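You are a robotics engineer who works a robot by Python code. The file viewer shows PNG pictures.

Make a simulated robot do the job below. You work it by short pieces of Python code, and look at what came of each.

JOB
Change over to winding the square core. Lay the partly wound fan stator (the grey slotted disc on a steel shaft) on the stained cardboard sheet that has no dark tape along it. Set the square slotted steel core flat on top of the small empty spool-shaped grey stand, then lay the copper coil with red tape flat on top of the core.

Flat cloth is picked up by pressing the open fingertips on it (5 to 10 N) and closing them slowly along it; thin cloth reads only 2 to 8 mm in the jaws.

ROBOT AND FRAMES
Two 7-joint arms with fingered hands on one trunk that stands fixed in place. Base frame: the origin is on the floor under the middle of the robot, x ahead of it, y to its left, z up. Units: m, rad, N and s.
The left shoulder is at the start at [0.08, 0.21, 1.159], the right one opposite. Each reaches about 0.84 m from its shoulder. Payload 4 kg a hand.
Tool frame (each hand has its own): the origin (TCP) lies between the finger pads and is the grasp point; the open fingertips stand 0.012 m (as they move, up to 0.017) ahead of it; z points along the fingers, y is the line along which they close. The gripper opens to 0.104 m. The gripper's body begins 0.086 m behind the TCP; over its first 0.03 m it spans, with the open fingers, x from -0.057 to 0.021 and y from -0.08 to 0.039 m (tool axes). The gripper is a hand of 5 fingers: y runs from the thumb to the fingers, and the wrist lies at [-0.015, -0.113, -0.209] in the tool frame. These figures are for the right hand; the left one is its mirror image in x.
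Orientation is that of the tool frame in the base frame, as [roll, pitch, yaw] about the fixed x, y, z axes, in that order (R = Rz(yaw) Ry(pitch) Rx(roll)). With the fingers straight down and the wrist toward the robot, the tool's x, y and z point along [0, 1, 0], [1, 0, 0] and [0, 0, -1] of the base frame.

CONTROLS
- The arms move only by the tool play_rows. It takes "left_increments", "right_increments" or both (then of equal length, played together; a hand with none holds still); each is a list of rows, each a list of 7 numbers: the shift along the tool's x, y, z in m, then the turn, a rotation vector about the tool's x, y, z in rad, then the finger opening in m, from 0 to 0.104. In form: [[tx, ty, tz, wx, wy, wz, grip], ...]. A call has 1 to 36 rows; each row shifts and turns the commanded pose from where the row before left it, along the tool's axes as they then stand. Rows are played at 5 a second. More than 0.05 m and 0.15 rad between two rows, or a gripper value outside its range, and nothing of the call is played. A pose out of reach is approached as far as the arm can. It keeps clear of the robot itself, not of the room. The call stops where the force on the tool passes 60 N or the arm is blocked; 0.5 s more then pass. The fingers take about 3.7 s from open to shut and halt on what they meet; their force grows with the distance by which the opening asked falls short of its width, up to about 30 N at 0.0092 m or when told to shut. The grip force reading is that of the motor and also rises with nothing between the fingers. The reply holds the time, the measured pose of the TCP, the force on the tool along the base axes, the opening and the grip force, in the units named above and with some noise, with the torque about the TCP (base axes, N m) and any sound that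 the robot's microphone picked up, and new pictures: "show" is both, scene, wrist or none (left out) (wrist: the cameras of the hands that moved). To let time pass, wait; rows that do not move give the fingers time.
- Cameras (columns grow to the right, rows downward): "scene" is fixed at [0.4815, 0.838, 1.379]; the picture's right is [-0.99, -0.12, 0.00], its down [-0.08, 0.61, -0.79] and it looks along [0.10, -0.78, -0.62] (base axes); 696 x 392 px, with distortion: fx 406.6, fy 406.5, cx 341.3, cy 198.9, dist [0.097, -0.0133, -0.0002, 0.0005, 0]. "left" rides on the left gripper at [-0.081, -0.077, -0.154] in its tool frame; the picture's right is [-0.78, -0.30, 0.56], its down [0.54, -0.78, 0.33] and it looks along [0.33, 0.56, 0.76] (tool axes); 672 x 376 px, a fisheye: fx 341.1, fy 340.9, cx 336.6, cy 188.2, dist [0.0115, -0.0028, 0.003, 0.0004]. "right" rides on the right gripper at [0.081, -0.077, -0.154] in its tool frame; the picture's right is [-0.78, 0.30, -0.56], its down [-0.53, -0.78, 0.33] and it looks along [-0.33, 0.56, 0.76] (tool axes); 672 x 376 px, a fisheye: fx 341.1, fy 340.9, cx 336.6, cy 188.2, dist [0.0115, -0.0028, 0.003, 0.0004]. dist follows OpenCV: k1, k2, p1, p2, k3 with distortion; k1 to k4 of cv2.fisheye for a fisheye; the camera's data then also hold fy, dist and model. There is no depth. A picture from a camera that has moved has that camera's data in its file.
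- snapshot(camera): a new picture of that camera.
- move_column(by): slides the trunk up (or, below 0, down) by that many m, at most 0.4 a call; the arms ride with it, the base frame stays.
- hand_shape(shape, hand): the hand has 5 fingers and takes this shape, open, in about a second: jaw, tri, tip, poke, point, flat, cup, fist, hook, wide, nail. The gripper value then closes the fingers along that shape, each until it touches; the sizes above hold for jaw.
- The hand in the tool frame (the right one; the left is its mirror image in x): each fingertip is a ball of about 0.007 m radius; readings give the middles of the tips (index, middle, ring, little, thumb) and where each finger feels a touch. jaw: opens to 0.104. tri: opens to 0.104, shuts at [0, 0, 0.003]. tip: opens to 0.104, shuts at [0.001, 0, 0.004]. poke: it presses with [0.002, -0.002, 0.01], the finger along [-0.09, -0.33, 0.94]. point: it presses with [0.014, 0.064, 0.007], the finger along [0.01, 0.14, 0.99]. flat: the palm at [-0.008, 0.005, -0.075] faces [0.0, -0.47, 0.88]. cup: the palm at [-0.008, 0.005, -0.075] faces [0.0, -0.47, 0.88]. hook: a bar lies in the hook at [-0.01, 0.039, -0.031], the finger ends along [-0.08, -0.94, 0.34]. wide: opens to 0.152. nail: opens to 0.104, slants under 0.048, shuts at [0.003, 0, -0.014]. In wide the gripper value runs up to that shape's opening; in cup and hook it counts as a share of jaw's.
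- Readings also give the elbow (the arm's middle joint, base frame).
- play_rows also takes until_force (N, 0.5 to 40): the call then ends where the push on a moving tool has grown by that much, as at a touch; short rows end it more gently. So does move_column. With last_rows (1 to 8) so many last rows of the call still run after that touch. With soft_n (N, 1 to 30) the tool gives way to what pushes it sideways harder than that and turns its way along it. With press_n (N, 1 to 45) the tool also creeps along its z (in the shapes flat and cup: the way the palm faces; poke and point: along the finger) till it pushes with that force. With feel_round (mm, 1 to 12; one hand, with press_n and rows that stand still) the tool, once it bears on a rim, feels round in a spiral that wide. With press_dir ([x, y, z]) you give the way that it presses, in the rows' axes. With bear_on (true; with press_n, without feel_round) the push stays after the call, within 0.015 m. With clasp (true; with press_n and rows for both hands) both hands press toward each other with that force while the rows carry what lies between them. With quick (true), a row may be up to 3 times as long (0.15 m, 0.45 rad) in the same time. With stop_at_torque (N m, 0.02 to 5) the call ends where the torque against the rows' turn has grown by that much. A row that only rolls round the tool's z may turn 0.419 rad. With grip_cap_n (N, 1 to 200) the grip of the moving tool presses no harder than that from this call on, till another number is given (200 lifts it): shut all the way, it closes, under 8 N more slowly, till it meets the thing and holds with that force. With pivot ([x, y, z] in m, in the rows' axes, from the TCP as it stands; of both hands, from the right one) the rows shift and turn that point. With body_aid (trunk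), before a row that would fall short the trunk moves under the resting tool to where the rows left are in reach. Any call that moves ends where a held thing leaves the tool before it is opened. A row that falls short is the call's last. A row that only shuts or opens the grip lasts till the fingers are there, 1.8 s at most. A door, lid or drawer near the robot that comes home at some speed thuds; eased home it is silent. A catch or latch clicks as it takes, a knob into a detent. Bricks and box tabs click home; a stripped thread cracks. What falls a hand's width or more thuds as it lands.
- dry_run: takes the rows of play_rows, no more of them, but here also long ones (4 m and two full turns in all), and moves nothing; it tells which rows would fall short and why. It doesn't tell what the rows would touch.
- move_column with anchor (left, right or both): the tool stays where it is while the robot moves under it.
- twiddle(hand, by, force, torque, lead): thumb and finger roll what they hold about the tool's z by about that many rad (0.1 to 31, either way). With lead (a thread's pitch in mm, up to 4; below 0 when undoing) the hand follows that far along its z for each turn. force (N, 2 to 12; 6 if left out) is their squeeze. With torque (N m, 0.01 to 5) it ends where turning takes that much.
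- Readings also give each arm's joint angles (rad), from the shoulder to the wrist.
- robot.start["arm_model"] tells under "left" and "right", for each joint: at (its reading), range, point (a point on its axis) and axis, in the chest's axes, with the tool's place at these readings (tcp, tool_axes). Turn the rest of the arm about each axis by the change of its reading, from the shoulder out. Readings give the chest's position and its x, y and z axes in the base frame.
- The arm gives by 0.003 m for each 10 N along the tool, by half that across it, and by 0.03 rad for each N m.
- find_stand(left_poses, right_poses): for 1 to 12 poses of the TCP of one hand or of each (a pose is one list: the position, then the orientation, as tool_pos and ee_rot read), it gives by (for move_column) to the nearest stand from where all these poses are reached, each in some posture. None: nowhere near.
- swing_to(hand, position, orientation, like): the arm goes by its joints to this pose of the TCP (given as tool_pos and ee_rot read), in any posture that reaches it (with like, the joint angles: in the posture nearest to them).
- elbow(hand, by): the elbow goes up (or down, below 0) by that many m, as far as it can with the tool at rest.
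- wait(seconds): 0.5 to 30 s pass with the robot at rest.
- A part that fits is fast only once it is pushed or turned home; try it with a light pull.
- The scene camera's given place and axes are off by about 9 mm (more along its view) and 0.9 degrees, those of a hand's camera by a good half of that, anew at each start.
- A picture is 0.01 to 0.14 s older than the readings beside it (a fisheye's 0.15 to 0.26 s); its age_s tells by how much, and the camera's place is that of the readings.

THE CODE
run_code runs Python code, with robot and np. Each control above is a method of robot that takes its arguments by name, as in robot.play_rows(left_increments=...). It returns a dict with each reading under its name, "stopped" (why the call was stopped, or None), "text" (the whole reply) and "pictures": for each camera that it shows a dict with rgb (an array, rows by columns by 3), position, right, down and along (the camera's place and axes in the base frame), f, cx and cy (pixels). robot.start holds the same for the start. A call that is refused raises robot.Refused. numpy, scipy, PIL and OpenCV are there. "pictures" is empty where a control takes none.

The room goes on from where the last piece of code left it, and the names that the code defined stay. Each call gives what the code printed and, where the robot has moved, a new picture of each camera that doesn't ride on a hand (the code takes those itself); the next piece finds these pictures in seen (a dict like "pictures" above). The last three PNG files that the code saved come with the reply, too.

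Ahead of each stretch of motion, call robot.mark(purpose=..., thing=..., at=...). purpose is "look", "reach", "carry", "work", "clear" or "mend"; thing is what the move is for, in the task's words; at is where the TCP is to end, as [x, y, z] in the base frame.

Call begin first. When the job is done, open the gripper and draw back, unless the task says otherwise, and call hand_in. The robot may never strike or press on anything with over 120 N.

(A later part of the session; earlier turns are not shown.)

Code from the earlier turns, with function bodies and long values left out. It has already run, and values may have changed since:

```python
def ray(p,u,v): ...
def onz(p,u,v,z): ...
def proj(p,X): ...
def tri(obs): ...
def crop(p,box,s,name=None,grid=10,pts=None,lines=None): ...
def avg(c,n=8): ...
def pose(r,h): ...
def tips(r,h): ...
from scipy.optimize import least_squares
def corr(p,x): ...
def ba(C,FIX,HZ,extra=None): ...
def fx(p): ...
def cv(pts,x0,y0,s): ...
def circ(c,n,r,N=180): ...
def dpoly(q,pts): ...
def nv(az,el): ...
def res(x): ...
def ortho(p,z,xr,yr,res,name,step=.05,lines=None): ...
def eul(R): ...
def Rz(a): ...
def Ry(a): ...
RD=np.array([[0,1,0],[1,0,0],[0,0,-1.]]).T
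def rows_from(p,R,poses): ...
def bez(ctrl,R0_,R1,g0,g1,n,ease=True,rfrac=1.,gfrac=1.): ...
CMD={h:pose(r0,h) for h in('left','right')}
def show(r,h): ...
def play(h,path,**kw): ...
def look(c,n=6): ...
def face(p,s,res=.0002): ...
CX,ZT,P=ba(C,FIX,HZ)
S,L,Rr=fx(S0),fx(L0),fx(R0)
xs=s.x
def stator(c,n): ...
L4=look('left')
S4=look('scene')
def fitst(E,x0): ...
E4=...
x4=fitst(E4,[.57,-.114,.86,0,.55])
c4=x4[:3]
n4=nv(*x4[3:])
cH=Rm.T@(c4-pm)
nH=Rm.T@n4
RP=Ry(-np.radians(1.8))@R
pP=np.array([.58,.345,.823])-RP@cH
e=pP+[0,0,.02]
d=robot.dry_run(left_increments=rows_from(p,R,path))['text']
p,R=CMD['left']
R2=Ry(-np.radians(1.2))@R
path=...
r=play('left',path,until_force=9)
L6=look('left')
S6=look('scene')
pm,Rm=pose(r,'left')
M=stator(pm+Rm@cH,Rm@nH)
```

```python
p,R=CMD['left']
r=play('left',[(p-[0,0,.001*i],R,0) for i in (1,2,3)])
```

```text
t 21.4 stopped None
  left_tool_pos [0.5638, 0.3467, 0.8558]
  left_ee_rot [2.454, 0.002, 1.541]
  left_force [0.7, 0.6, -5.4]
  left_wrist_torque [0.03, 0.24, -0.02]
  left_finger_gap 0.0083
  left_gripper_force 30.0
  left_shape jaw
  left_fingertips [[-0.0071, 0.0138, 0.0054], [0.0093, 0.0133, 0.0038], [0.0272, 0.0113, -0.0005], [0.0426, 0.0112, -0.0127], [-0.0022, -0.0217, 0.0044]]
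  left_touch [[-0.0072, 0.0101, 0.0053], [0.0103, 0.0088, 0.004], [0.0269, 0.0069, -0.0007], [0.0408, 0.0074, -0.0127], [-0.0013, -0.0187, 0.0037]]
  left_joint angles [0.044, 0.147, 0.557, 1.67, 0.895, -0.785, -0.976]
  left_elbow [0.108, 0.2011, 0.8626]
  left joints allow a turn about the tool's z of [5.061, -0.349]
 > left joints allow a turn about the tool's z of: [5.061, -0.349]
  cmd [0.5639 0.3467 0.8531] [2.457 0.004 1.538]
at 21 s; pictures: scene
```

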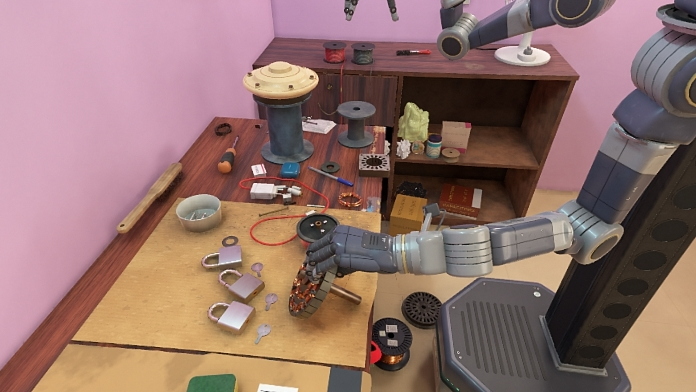

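```python
p,R=CMD['left']
robot.mark(purpose='clear',thing='partly wound fan stator',at=(p-.085*R[:,2]).tolist())
r=play('left',[(p,R,g) for g in (.012,.016,.021,.027,.034,.042,.05,.058,.066)])
L7=look('left');S7=look('scene')
crop(fx(L7),(0,0,672,376),2,'a.png',grid=50,lines=M)
crop(fx(S7),(260,180,400,340),7,'b.png',pts=tips(r,'left'))
```

```text
t 25.9 stopped None
  left_tool_pos [0.5653, 0.347, 0.8548]
  left_ee_rot [2.454, -0.001, 1.542]
  left_force [-0.4, 1.3, 0.1]
  left_mean force [-0.24, 0.0, -0.81]
  left_wrist_torque [-0.02, 0.03, 0.02]
  left_finger_gap 0.0675
  left_gripper_force 0.0
  left_shape jaw
  left_fingertips [[-0.0062, 0.0397, 0.004], [0.011, 0.0397, 0.0043], [0.0271, 0.0407, 0.0007], [0.0417, 0.0415, -0.0123], [0.0003, -0.0412, 0.0031]]
  left_joint angles [0.047, 0.15, 0.557, 1.663, 0.897, -0.785, -0.983]
  left_elbow [0.1111, 0.2011, 0.8603]
  left joints allow a turn about the tool's z of [5.061, -0.349]
 > left joints allow a turn about the tool's z of: [5.061, -0.349]
  cmd [0.5639 0.3467 0.8531] [2.457 0.004 1.538]
at 26 s; pictures: scene, a.png, b.png
```

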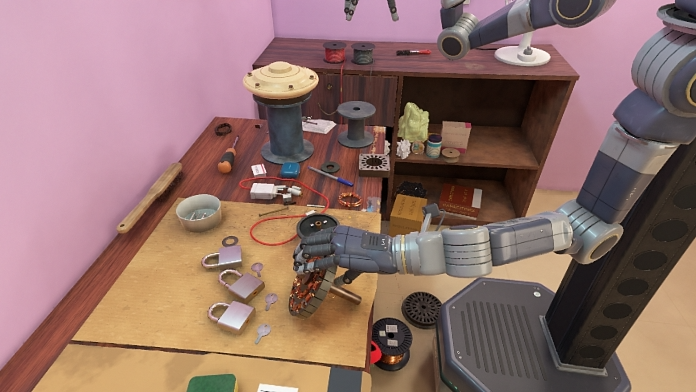

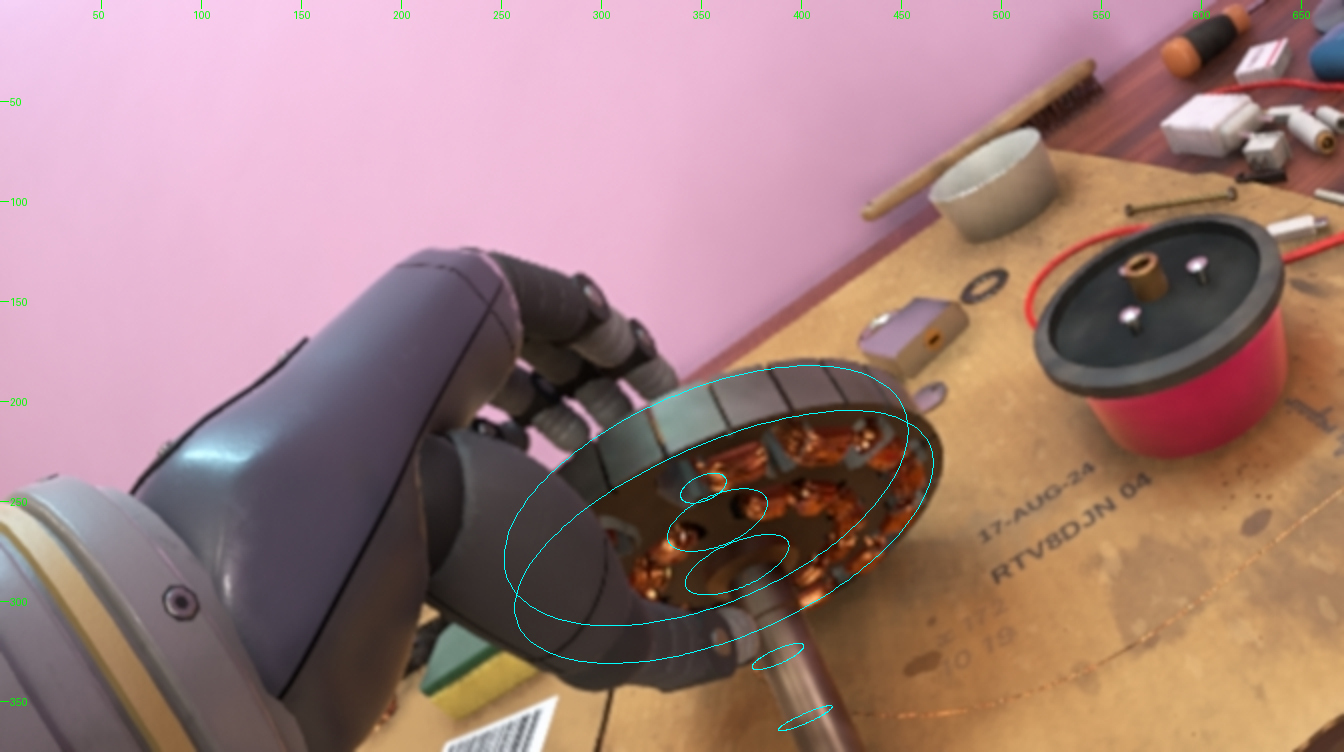

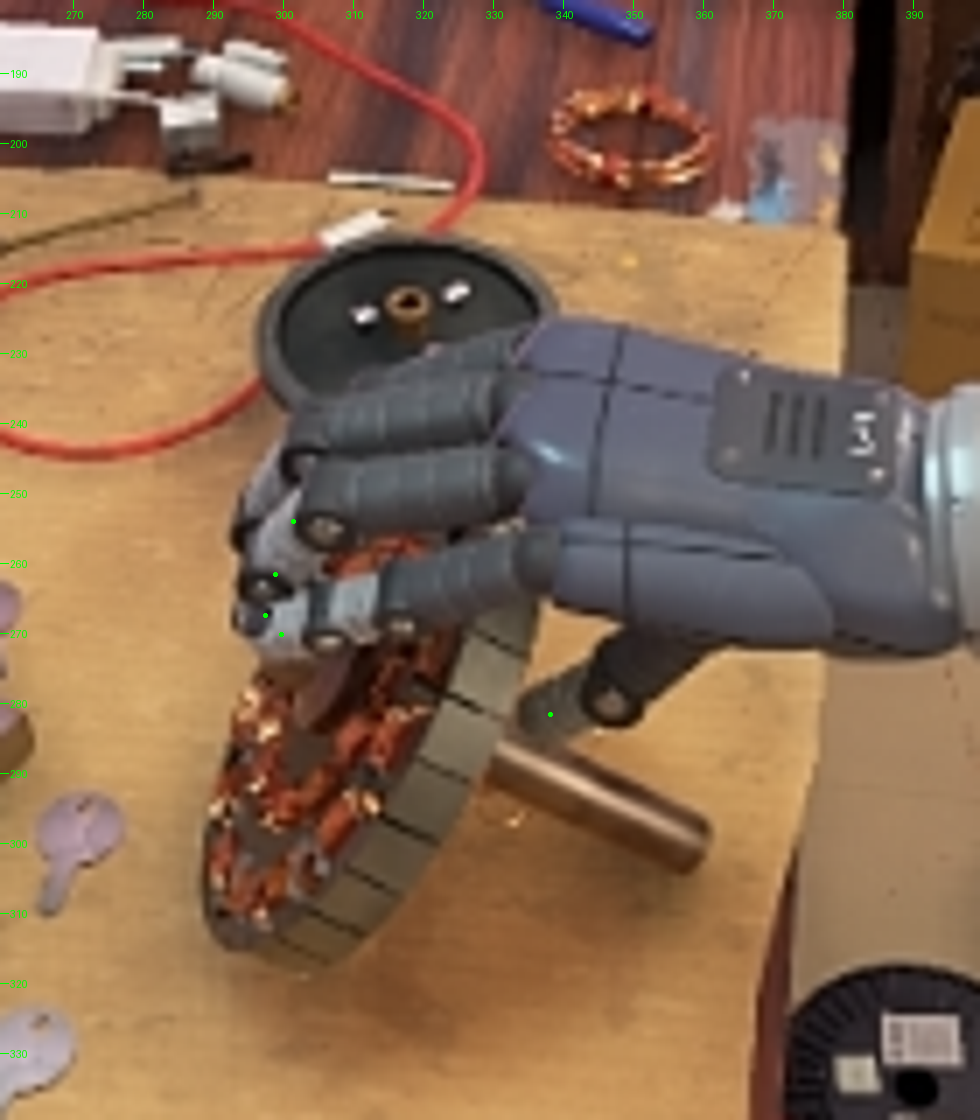

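```python
p,R=CMD['left']
e=np.array([.44,.35,.94])
robot.mark(purpose='clear',thing='partly wound fan stator',at=e.tolist())
u=np.array([-.555,0,.832])
path=bez([p,p+.05*u,p+.10*u,e],R,R,.066,.066,10)
d=robot.dry_run(left_increments=rows_from(p,R,path))['text'];print(d)
if 'every row is in reach' in d:
    r=play('left',path)
    L8=look('left');S8=look('scene');R8=look('right')
    crop(fx(L8),(0,0,672,376),2,'a.png',grid=50)
    crop(fx(R8),(0,0,672,376),2,'b.png',grid=50)
    ortho(fx(R8),.782,(.43,.57),(-.19,-.05),.00015,'c.png',.02)
EC=[(Rr,cv([(327,70),(345,135),(400,195),(480,228),(560,226),(620,185),(636,130),(610,55)],0,0,2)),(S,cv([(486,163),(510,190),(560,198),(637,158)],0,0,2))]
s=least_squares(lambda x:np.concatenate([dpoly(proj(q,circ(x[:3],[0,0,1],x[3])),pt) for q,pt in EC]),[.72,-.2,.97,.09]);print('cover',s.x,np.abs(s.fun).mean())
```

```text
every row is in reach
left fingertips at the last pose, as now bent (base frame): [[0.474, 0.342, 0.96], [0.475, 0.359, 0.96], [0.473, 0.375, 0.963], [0.467, 0.39, 0.974], [0.411, 0.35, 0.909]]
t 28.4 stopped None
  left_tool_pos [0.4428, 0.3492, 0.938]
  left_ee_rot [2.454, 0.002, 1.539]
  left_force [-0.2, 0.1, 0.7]
  left_wrist_torque [0.0, 0.01, 0.03]
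  left_finger_gap 0.0675
  left_gripper_force 0.1
  left_shape jaw
  left_fingertips [[-0.0062, 0.0397, 0.004], [0.011, 0.0397, 0.0043], [0.0271, 0.0407, 0.0007], [0.0421, 0.0429, -0.0121], [0.0003, -0.0412, 0.0031]]
  left_joint angles [0.175, -0.07, 0.66, 2.147, 0.993, -1.107, -0.806]
  left_elbow [0.0448, 0.1913, 0.8601]
  left joints allow a turn about the tool's z of [4.189, -2.094]
 > left joints allow a turn about the tool's z of: [4.189, -2.094]
  cmd [0.44 0.35 0.94] [2.457 0.004 1.538]
cover [ 0.75320123 -0.18177382  0.96314948  0.09810343] 1.2792128881373193
at 28 s; pictures: scene, a.png, b.png, c.png
```

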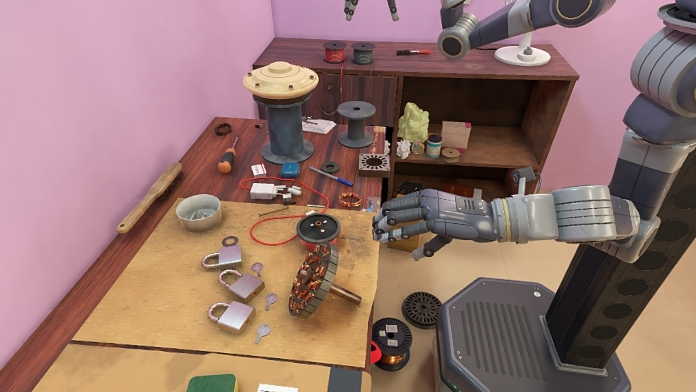

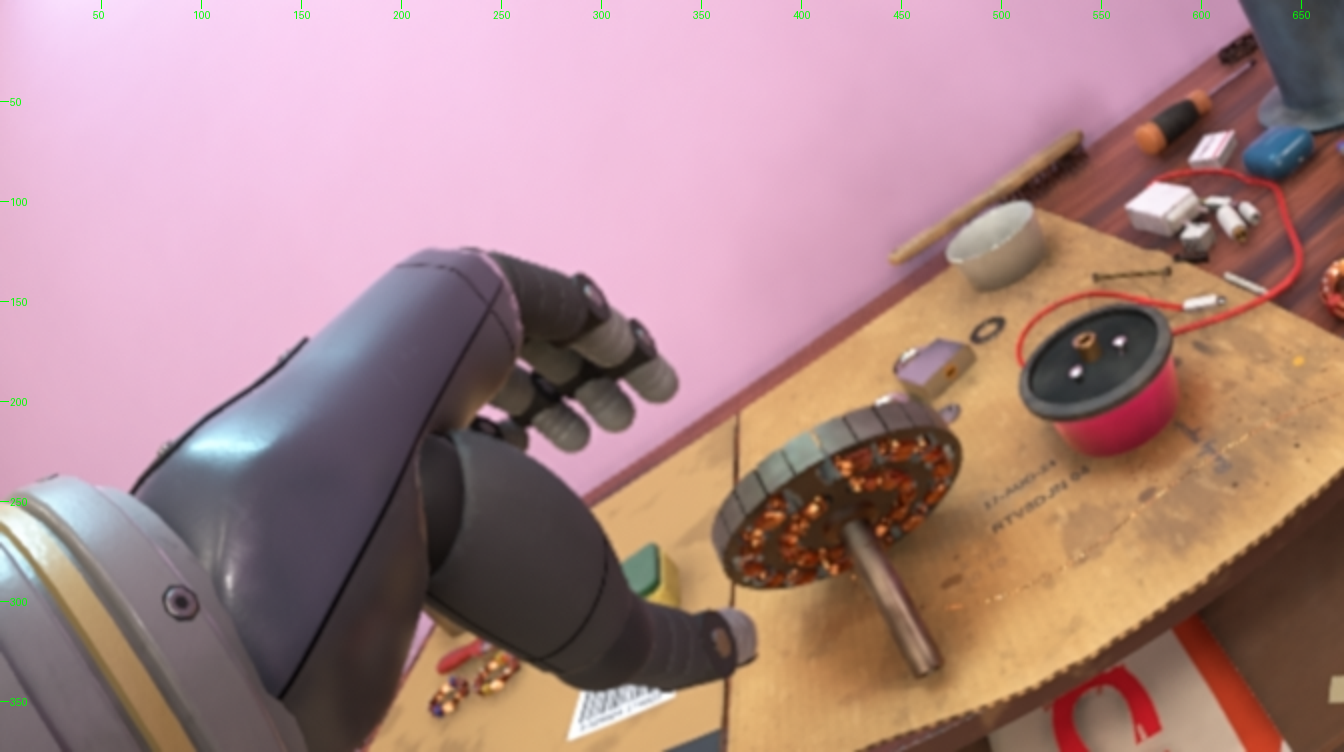

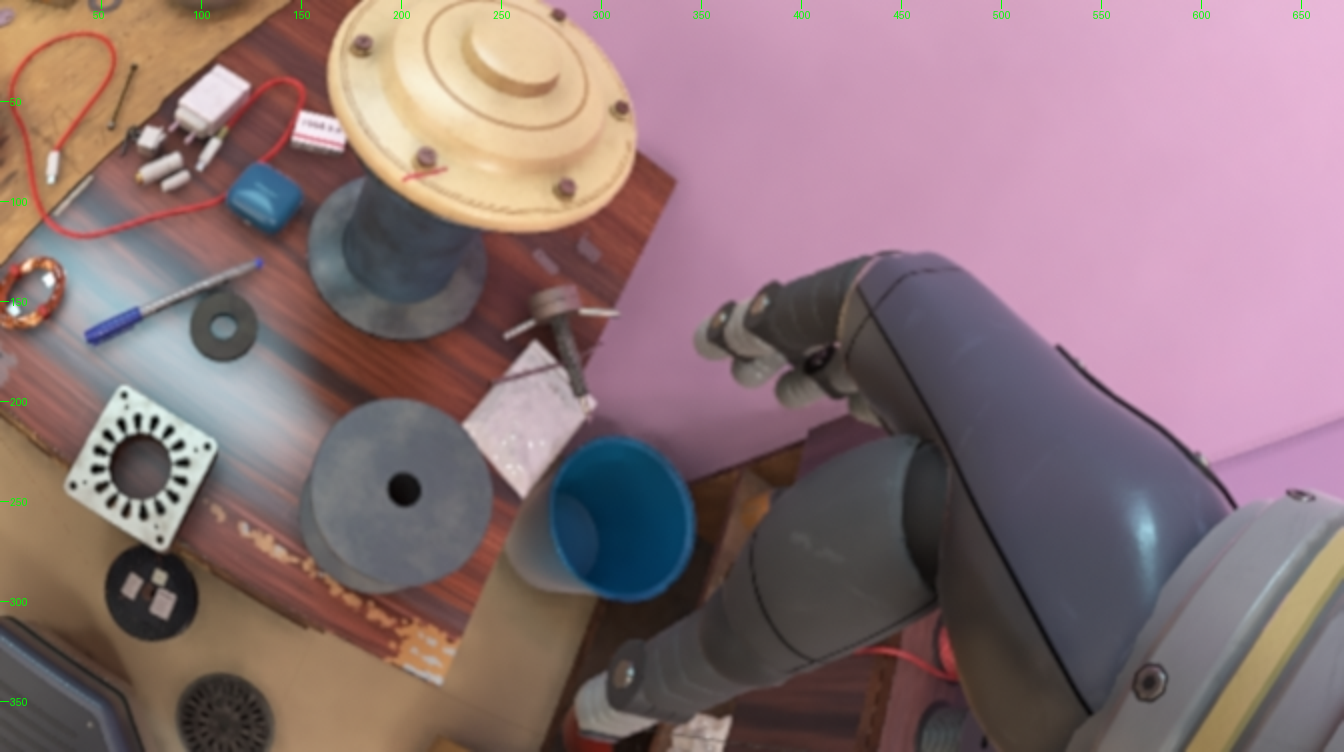

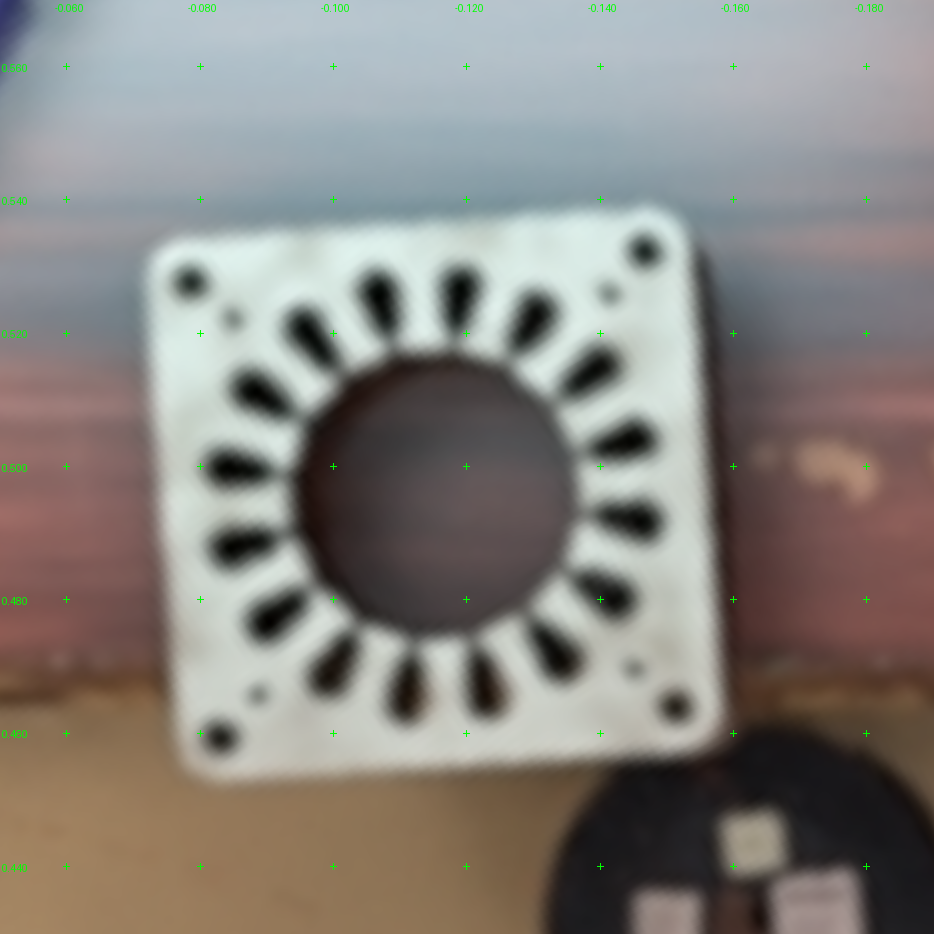

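```python
RC=Rz(np.radians(3.9))@RD
cC=np.array([.4958,-.1149,.771])
pC=cC+[0,0,.0045]+.0015*RC[:,0]
p,R=CMD['right']
e=pC+[0,0,.05]
path=bez([p,[.50,-.18,1.03],e+[0,0,.12],e],R,RC,.104,.104,14,rfrac=.8)
more=[(pC,RC,.07),(pC+[0,0,.13],RC,.07),(np.array([.56,-.268,.905]),RC,.07),(np.array([.56,-.268,.875]),RC,.07)]
d=robot.dry_run(right_increments=rows_from(p,R,path+more))['text'];print(d)
if 'every row is in reach' in d:
    robot.mark(purpose='reach',thing='square slotted steel core',at=pC.tolist())
    r=robot.hand_shape(shape='tri',hand='right')
    r=play('right',path)
    R9=look('right');S9=look('scene')
    def core(c,yaw,ztop):
        sq=np.array([[1,1,0],[1,-1,0],[-1,-1,0],[-1,1,0],[1,1,0]])*.041@Rz(yaw).T
        sq=np.concatenate([np.linspace(sq[i],sq[i+1],8) for i in range(4)])
        return [sq+[c[0],c[1],z] for z in(ztop,ztop-.022)]+[circ([c[0],c[1],ztop],[0,0,1],.0213)]
    crop(fx(R9),(0,0,672,376),2,'a.png',grid=50,lines=core(cC,.068,.782),pts=[P['stand']])
    crop(fx(R9),(200,180,420,376),5,'b.png',pts=[P['holeA'],P['holeB'],P['holeD']])
    crop(fx(S9),(320,90,430,200),8,'c.png',pts=tips(r,'right'))
```

```text
every row is in reach
right fingertips at the last pose, as now bent (base frame): [[0.616, -0.257, 0.873], [0.618, -0.273, 0.872], [0.619, -0.29, 0.876], [0.618, -0.305, 0.895], [0.5, -0.27, 0.874]]
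t 33.3 stopped None
  right_tool_pos [0.4945, -0.1109, 0.828]
  right_ee_rot [-3.139, 0.0, 1.635]
  right_force [-0.3, 0.0, 1.0]
  right_wrist_torque [0.01, -0.02, -0.01]
  right_finger_gap 0.1021
  right_gripper_force 0.0
  right_shape tri
  right_fingertips [[0.0082, 0.0583, 0.0027], [-0.0091, 0.0584, 0.0037], [-0.0257, -0.0062, -0.055], [-0.0355, -0.0078, -0.062], [0.001, -0.0602, 0.0022]]
  right_joint angles [0.738, 0.7, -1.368, 1.834, 0.283, -1.429, 0.745]
  right_elbow [0.2027, -0.3525, 0.9259]
  right joints allow a turn about the tool's z of [0.873, -3.665]
 > right joints allow a turn about the tool's z of: [0.873, -3.665]
  cmd [ 0.4957 -0.1134  0.8255] [3.142 0.    1.639]
at 33 s; pictures: scene, a.png, b.png, c.png
```

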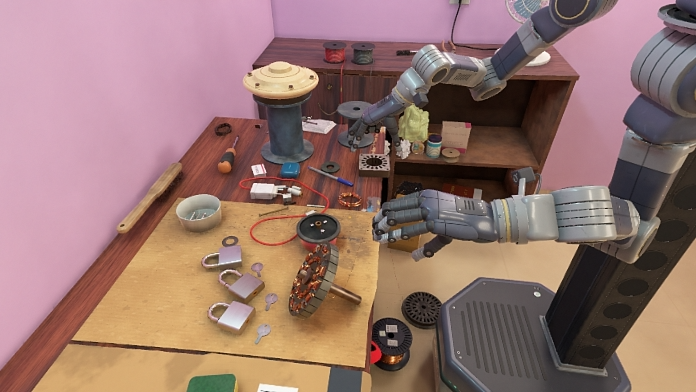

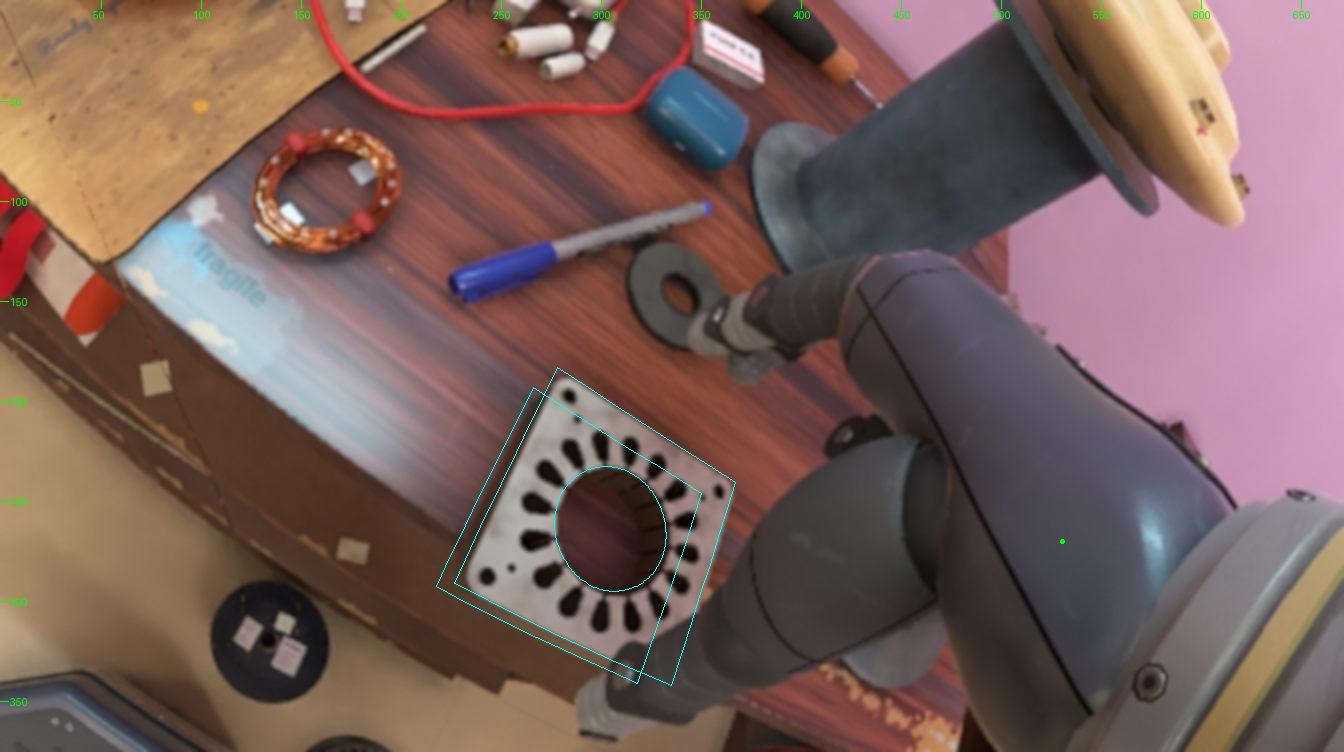

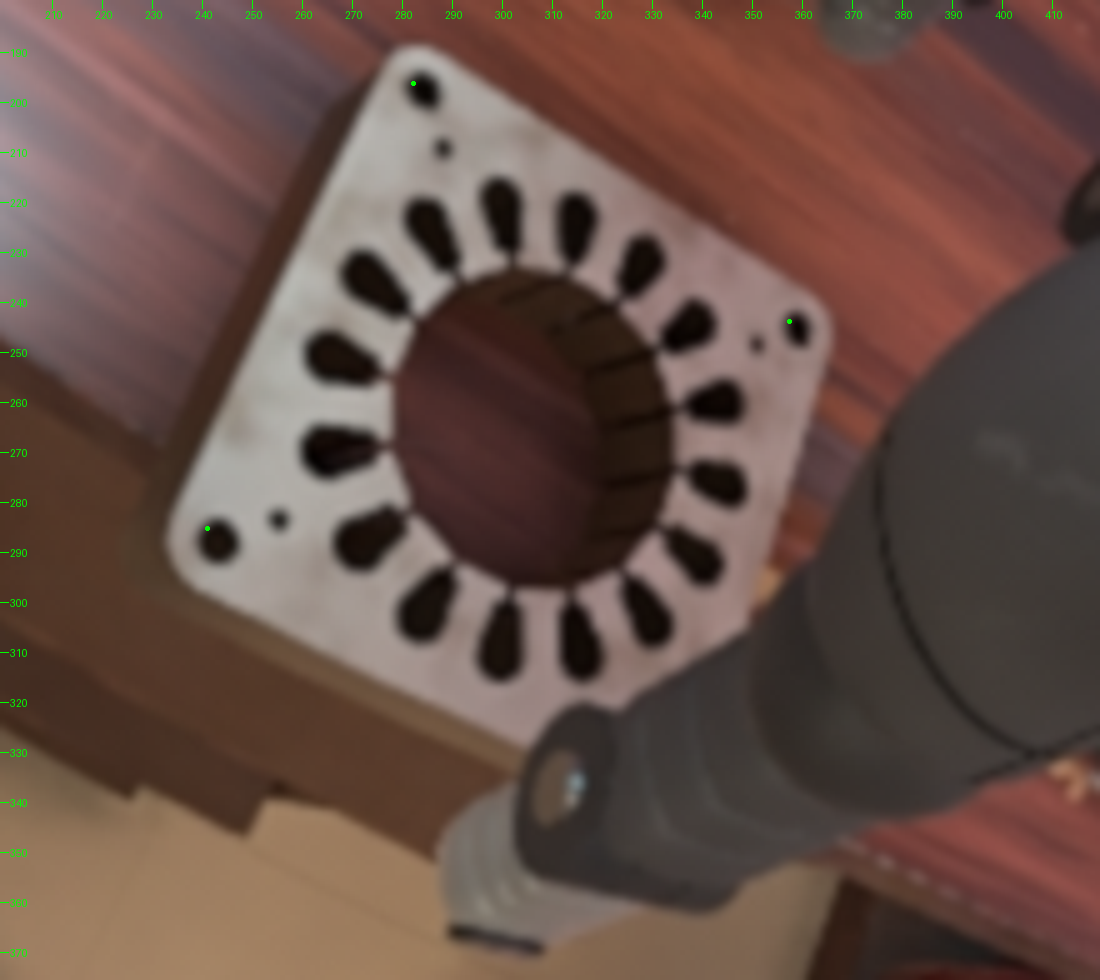

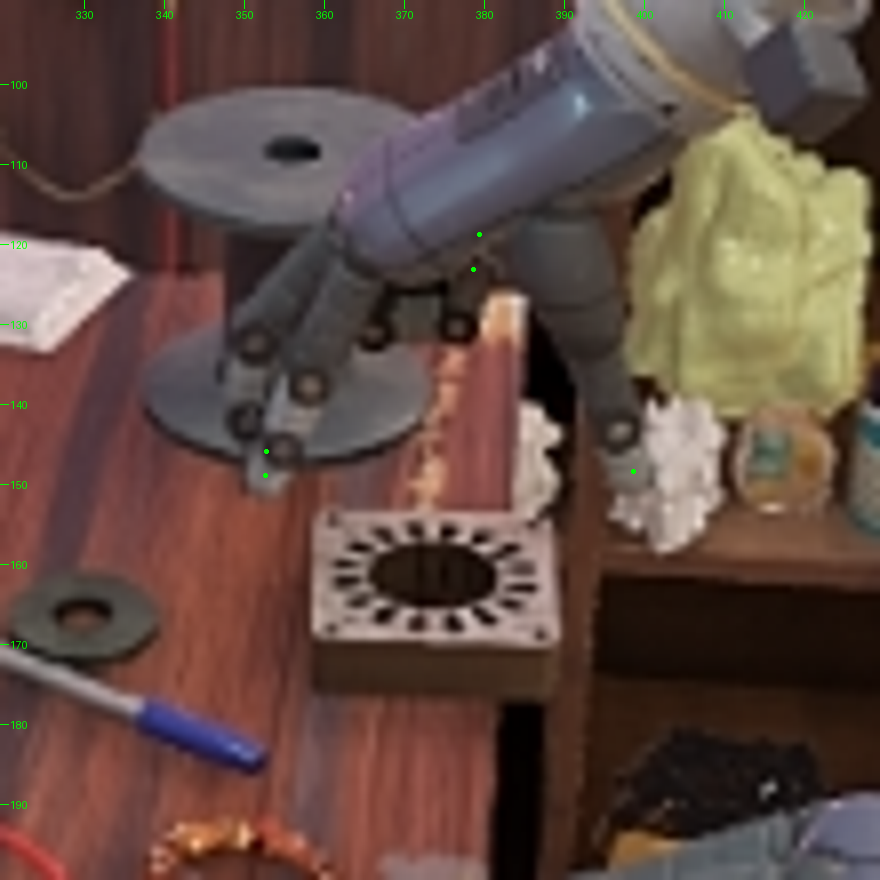

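```python
def meas(h,n=6):
    rs=[robot.snapshot(camera='scene') for i in range(n)]
    if h+'_tool_pos' not in rs[0]: return pose(r,h)[0]
    return np.mean([q[h+'_tool_pos'] for q in rs],0)
p,R=CMD['right'];m=meas('right');off=m-p;print(m,off)
pC=np.array([.4963,-.1149,.7755])
e=pC-off
r=play('right',bez([p,e+[0,0,.025],e],R,RC,.104,.104,7))
print(meas('right'))
if not r['stopped'] and np.linalg.norm(r['right_force'])<4:
    r=play('right',[(e,RC,0.06)]*3)
R10=look('right');S10=look('scene')
crop(fx(R10),(0,0,672,376),2,'a.png',grid=50,lines=core(cC,.068,.782))
crop(fx(S10),(320,90,430,200),8,'b.png',pts=tips(r,'right'))
crop(fx(R9),(110,45,220,145),9,'c.png')
```

```text
[ 0.4945 -0.1109  0.828 ] [-0.00119798  0.00250347  0.0025    ]
t 35.1 stopped None
  right_tool_pos [0.4975, -0.1161, 0.7748]
  right_ee_rot [-3.14, 0.001, 1.633]
  right_force [-0.5, -0.9, 0.8]
  right_wrist_torque [-0.04, 0.01, 0.0]
  right_finger_gap 0.1021
  right_gripper_force 0.1
  right_shape tri
  right_fingertips [[0.0082, 0.0583, 0.0027], [-0.0091, 0.0584, 0.0037], [-0.0257, -0.0062, -0.055], [-0.0355, -0.0078, -0.062], [0.001, -0.0602, 0.0022]]
  right_joint angles [0.822, 0.607, -1.471, 1.737, 0.199, -1.267, 0.723]
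  right_elbow [0.1795, -0.348, 0.9082]
  right joints allow a turn about the tool's z of [1.222, -3.491]
 > right joints allow a turn about the tool's z of: [1.222, -3.491]
  cmd [ 0.4975 -0.1174  0.773 ] [3.142 0.    1.639]
[ 0.4975 -0.1161  0.7748]
t 36.6 stopped None
  right_tool_pos [0.497, -0.1164, 0.7749]
  right_ee_rot [-3.138, 0.001, 1.633]
  right_force [-0.6, -0.6, 0.5]
  right_mean force [-0.45, -0.28, 0.01]
  right_wrist_torque [0.02, 0.07, 0.01]
  right_finger_gap 0.074
  right_gripper_force 30.0
  right_shape tri
  right_fingertips [[0.0084, 0.0439, 0.0044], [-0.0089, 0.0439, 0.0041], [-0.0255, -0.0072, -0.0627], [-0.0364, -0.0078, -0.0679], [0.0004, -0.0444, 0.0033]]
  right_touch [[0.0077, 0.0399, 0.0043], [-0.0092, 0.0404, 0.004], None, None, [-0.0004, -0.0415, 0.0009]]
  right_joint angles [0.822, 0.607, -1.471, 1.737, 0.201, -1.269, 0.723]
  right_elbow [0.1795, -0.348, 0.9082]
  right joints allow a turn about the tool's z of [1.222, -3.491]
 > right joints allow a turn about the tool's z of: [1.222, -3.491]
  cmd [ 0.4975 -0.1174  0.773 ] [3.142 0.    1.639]
at 37 s; pictures: scene, a.png, b.png, c.png
```

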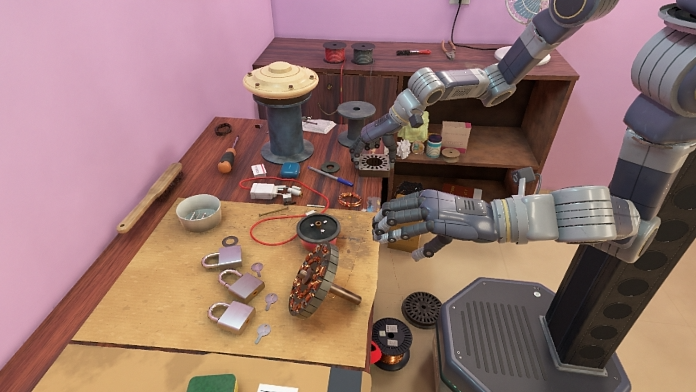

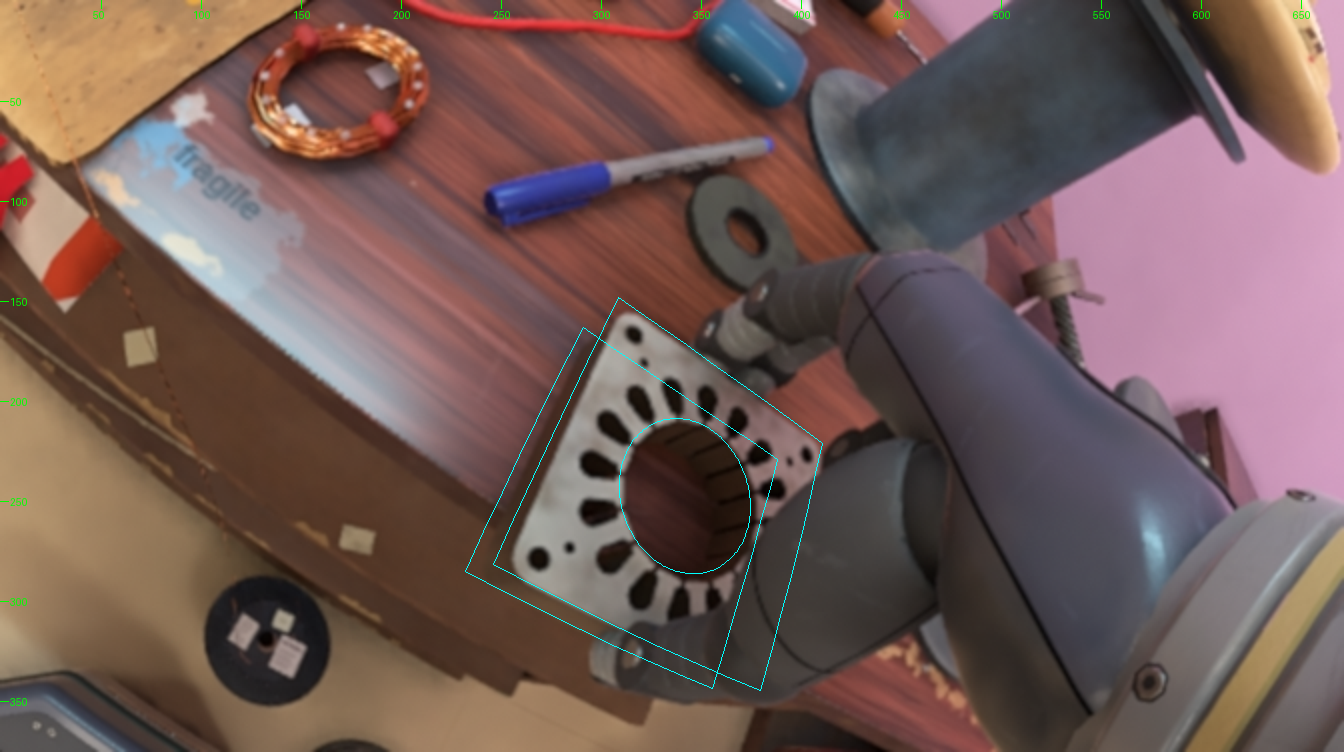

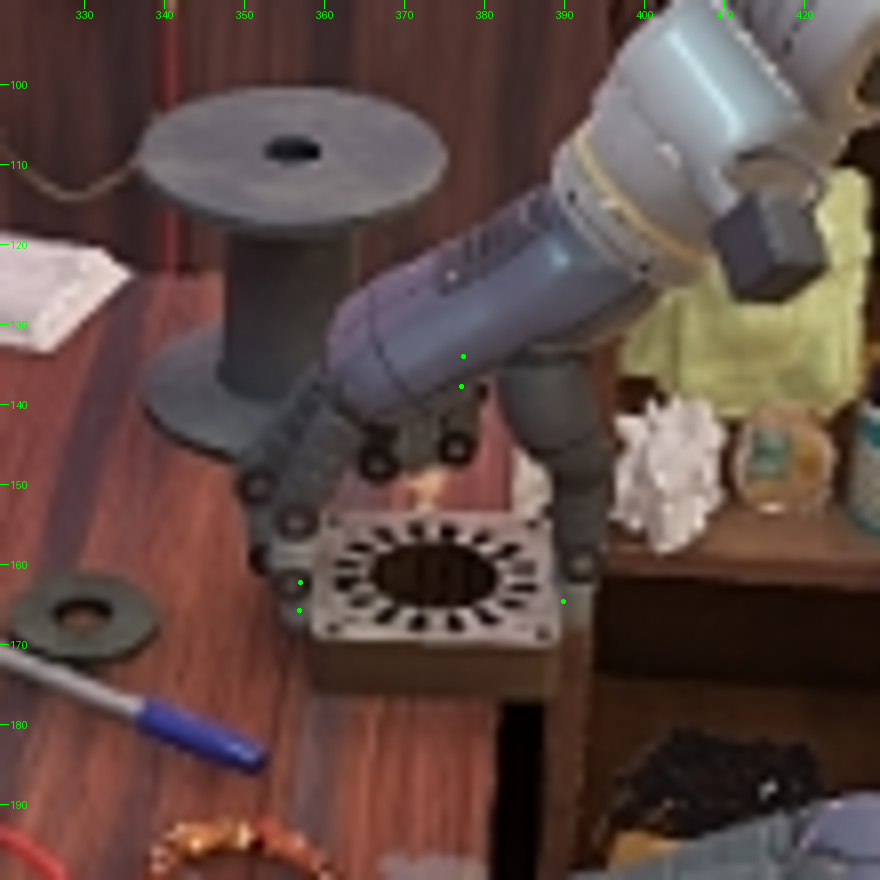

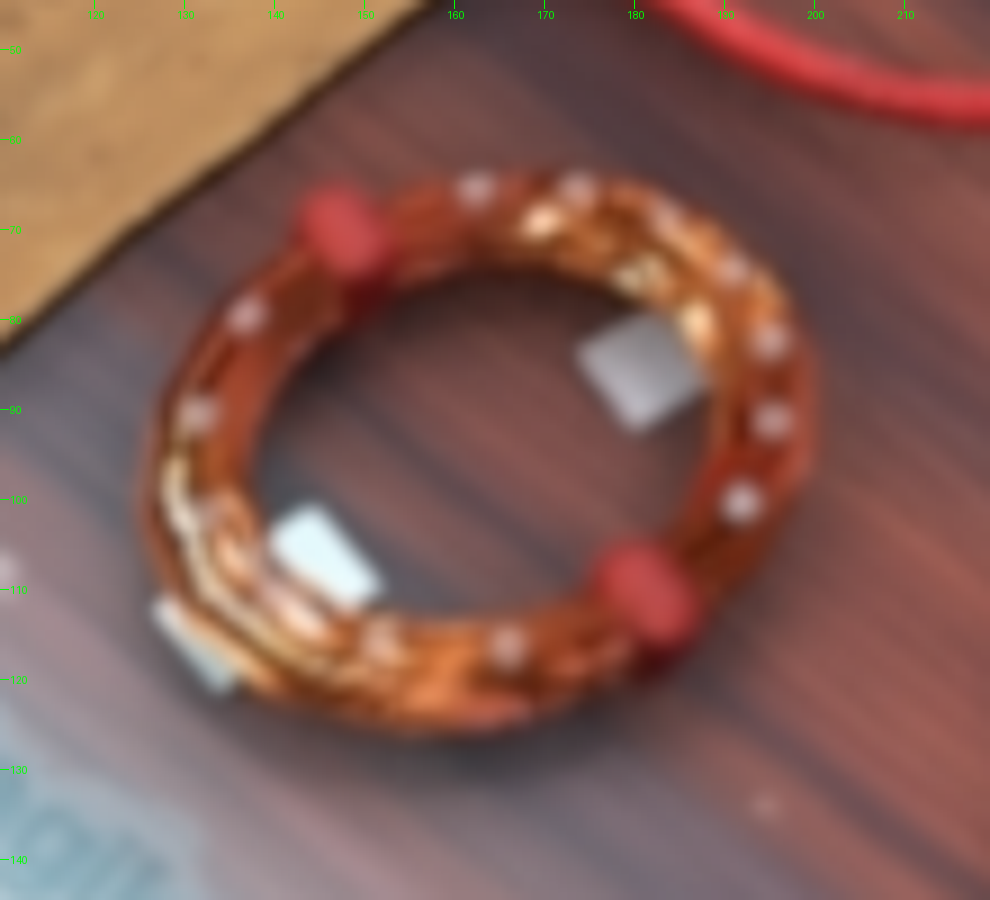

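```python
p,R=CMD['right']
pT=np.array([P['stand'][0]+.001,P['stand'][1]-.001,.8595+.015])
robot.mark(purpose='carry',thing='square slotted steel core',at=pT.tolist())
e=pT+[0,-.001,.016]
full=bez([p,p+[.005,0,.10],[.515,-.115,.93],[.54,-.17,.935],e+[0,0,.045],e],R,R,.06,.06,20)
print(np.array([q[0] for q in full]).round(3))
r=play('right',full[:5])
R11=look('right');S11=look('scene')
m=pose(r,'right')[0]
crop(fx(R11),(0,0,672,376),2,'a.png',grid=50,lines=core(m+[-.0015,.001,0],.068,m[2]+.007))
crop(fx(S11),(320,90,430,200),8,'b.png',pts=tips(r,'right'))
```

```text
[[ 0.498 -0.117  0.779]
 [ 0.498 -0.117  0.788]
 [ 0.499 -0.117  0.799]
 [ 0.5   -0.118  0.812]
 [ 0.502 -0.118  0.827]
 [ 0.504 -0.119  0.844]
 [ 0.507 -0.122  0.861]
 [ 0.511 -0.126  0.879]
 [ 0.516 -0.135  0.896]
 [ 0.523 -0.148  0.909]
 [ 0.53  -0.164  0.918]
 [ 0.536 -0.182  0.923]
 [ 0.542 -0.2    0.925]
 [ 0.547 -0.217  0.925]
 [ 0.552 -0.233  0.922]
 [ 0.555 -0.247  0.918]
 [ 0.558 -0.258  0.912]
 [ 0.56  -0.266  0.904]
 [ 0.56  -0.27   0.896]
 [ 0.561 -0.271  0.891]]
t 38.1 stopped None
  right_tool_pos [0.5003, -0.1169, 0.8293]
  right_ee_rot [-3.14, 0.001, 1.636]
  right_force [-1.1, 0.3, -5.5]
  right_wrist_torque [0.01, 0.01, 0.0]
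  right_finger_gap 0.074
  right_gripper_force 29.7
  right_shape tri
  right_fingertips [[0.0092, 0.0444, 0.0044], [-0.0076, 0.044, 0.0043], [-0.0251, -0.0047, -0.0652], [-0.0364, -0.0066, -0.0701], [0.0004, -0.0444, 0.0033]]
  right_touch [[0.0089, 0.0396, 0.0041], [-0.0095, 0.0406, 0.0033], None, None, [-0.0008, -0.0406, 0.0019]]
  right_joint angles [0.745, 0.71, -1.358, 1.82, 0.302, -1.415, 0.73]
  right_elbow [0.2078, -0.355, 0.9311]
  right joints allow a turn about the tool's z of [0.873, -3.491]
 > right joints allow a turn about the tool's z of: [0.873, -3.491]
  cmd [ 0.5017 -0.118   0.8272] [3.142 0.    1.639]
at 38 s; pictures: scene, a.png, b.png
```

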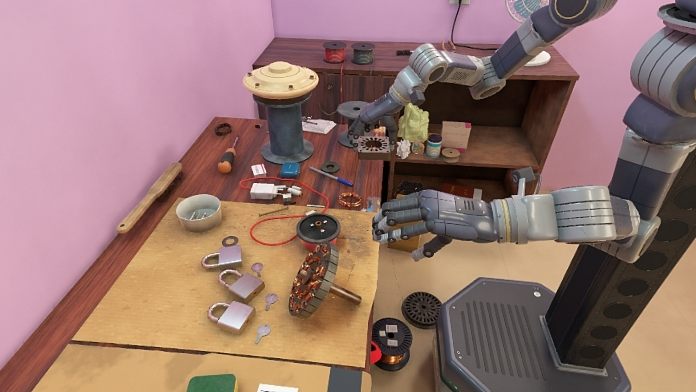

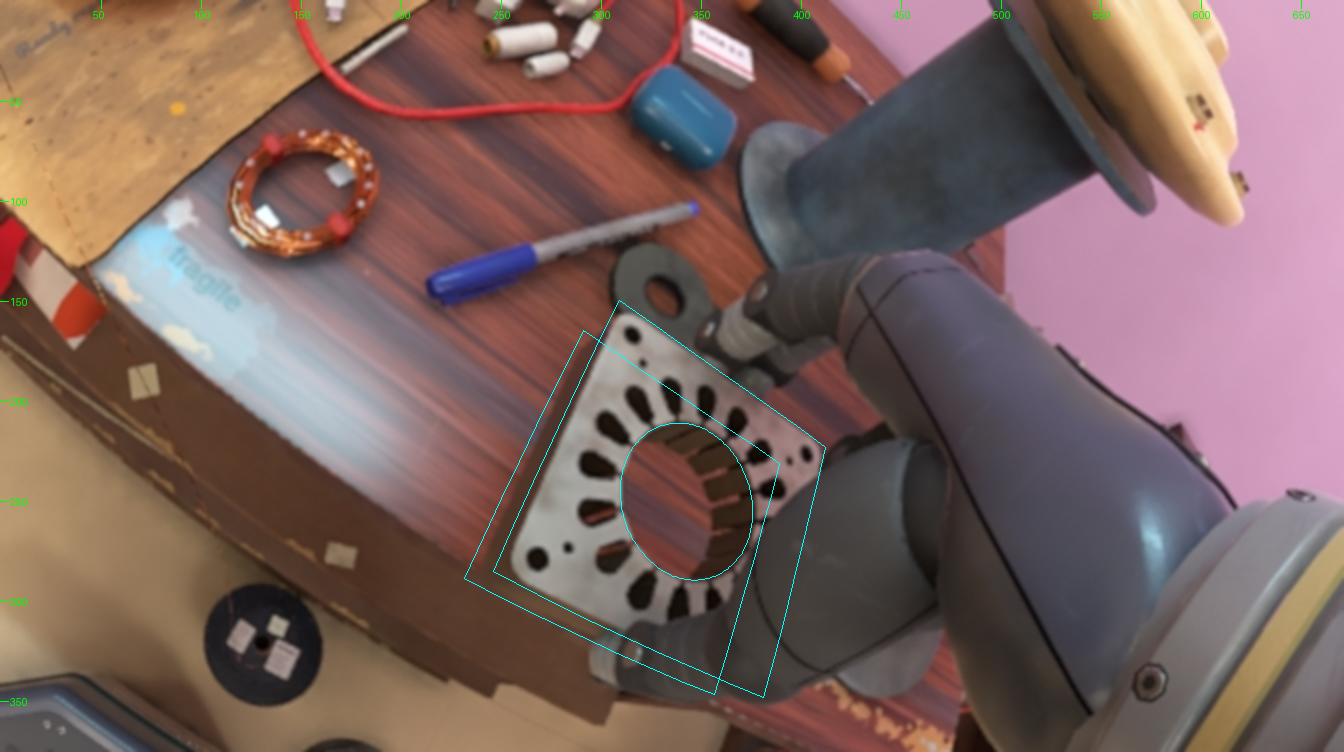

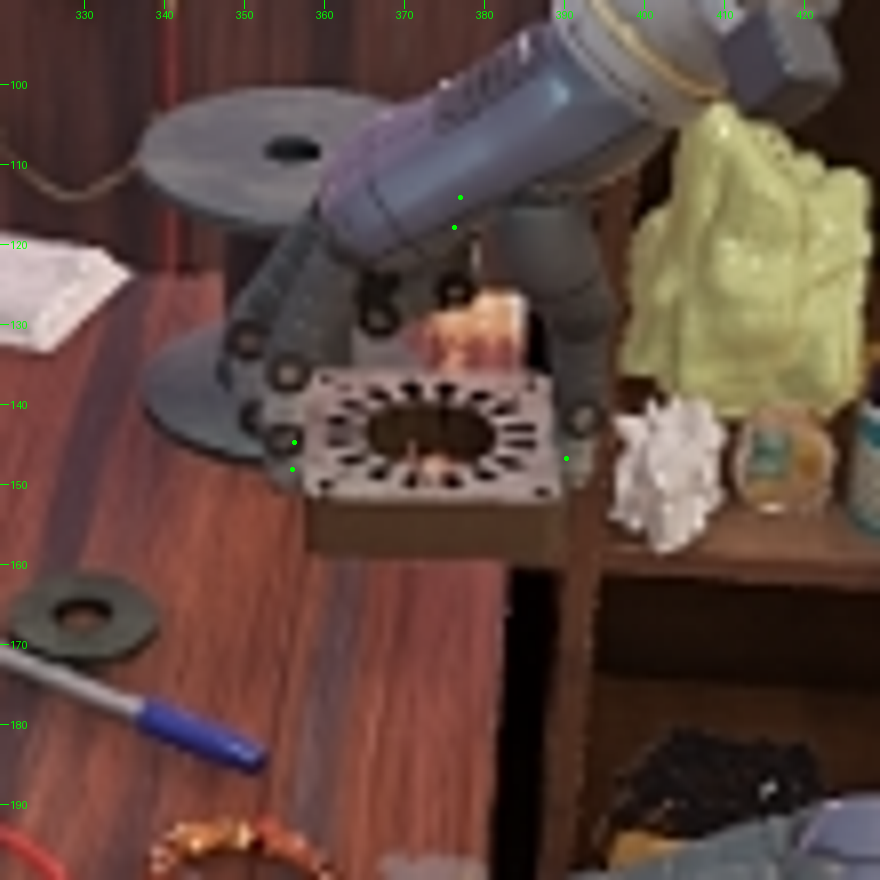

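```python
r=play('right',full[5:])
R12=look('right');S12=look('scene')
m=pose(r,'right')[0]
SD=[circ(P['stand'],[0,0,1],.054),circ(P['stand'],[0,0,1],.01)]
crop(fx(R12),(0,0,672,376),2,'a.png',grid=50,lines=SD)
crop(fx(S12),(310,50,420,160),8,'b.png',pts=tips(r,'right'))
```

```text
t 42.0 stopped None
  right_tool_pos [0.56, -0.2702, 0.8918]
  right_ee_rot [-3.141, -0.002, 1.634]
  right_force [0.0, 0.1, -4.9]
  right_wrist_torque [-0.01, -0.01, -0.02]
  right_finger_gap 0.0737
  right_gripper_force 29.5
  right_shape tri
  right_fingertips [[0.0072, 0.0433, 0.0033], [-0.0094, 0.0437, 0.0045], [-0.0251, -0.0047, -0.0652], [-0.0364, -0.0066, -0.0701], [0.0008, -0.0448, 0.0031]]
  right_touch [[0.0083, 0.04, 0.0039], [-0.0079, 0.0404, 0.0033], None, None, [-0.0001, -0.0403, 0.0024]]
  right_joint angles [0.932, 0.901, -1.075, 1.649, 0.67, -1.386, 0.291]
  right_elbow [0.2033, -0.4033, 0.9652]
  right joints allow a turn about the tool's z of [1.222, -2.269]
 > right joints allow a turn about the tool's z of: [1.222, -2.269]
  cmd [ 0.5606 -0.2708  0.8905] [3.142 0.    1.639]
at 42 s; pictures: scene, a.png, b.png
```

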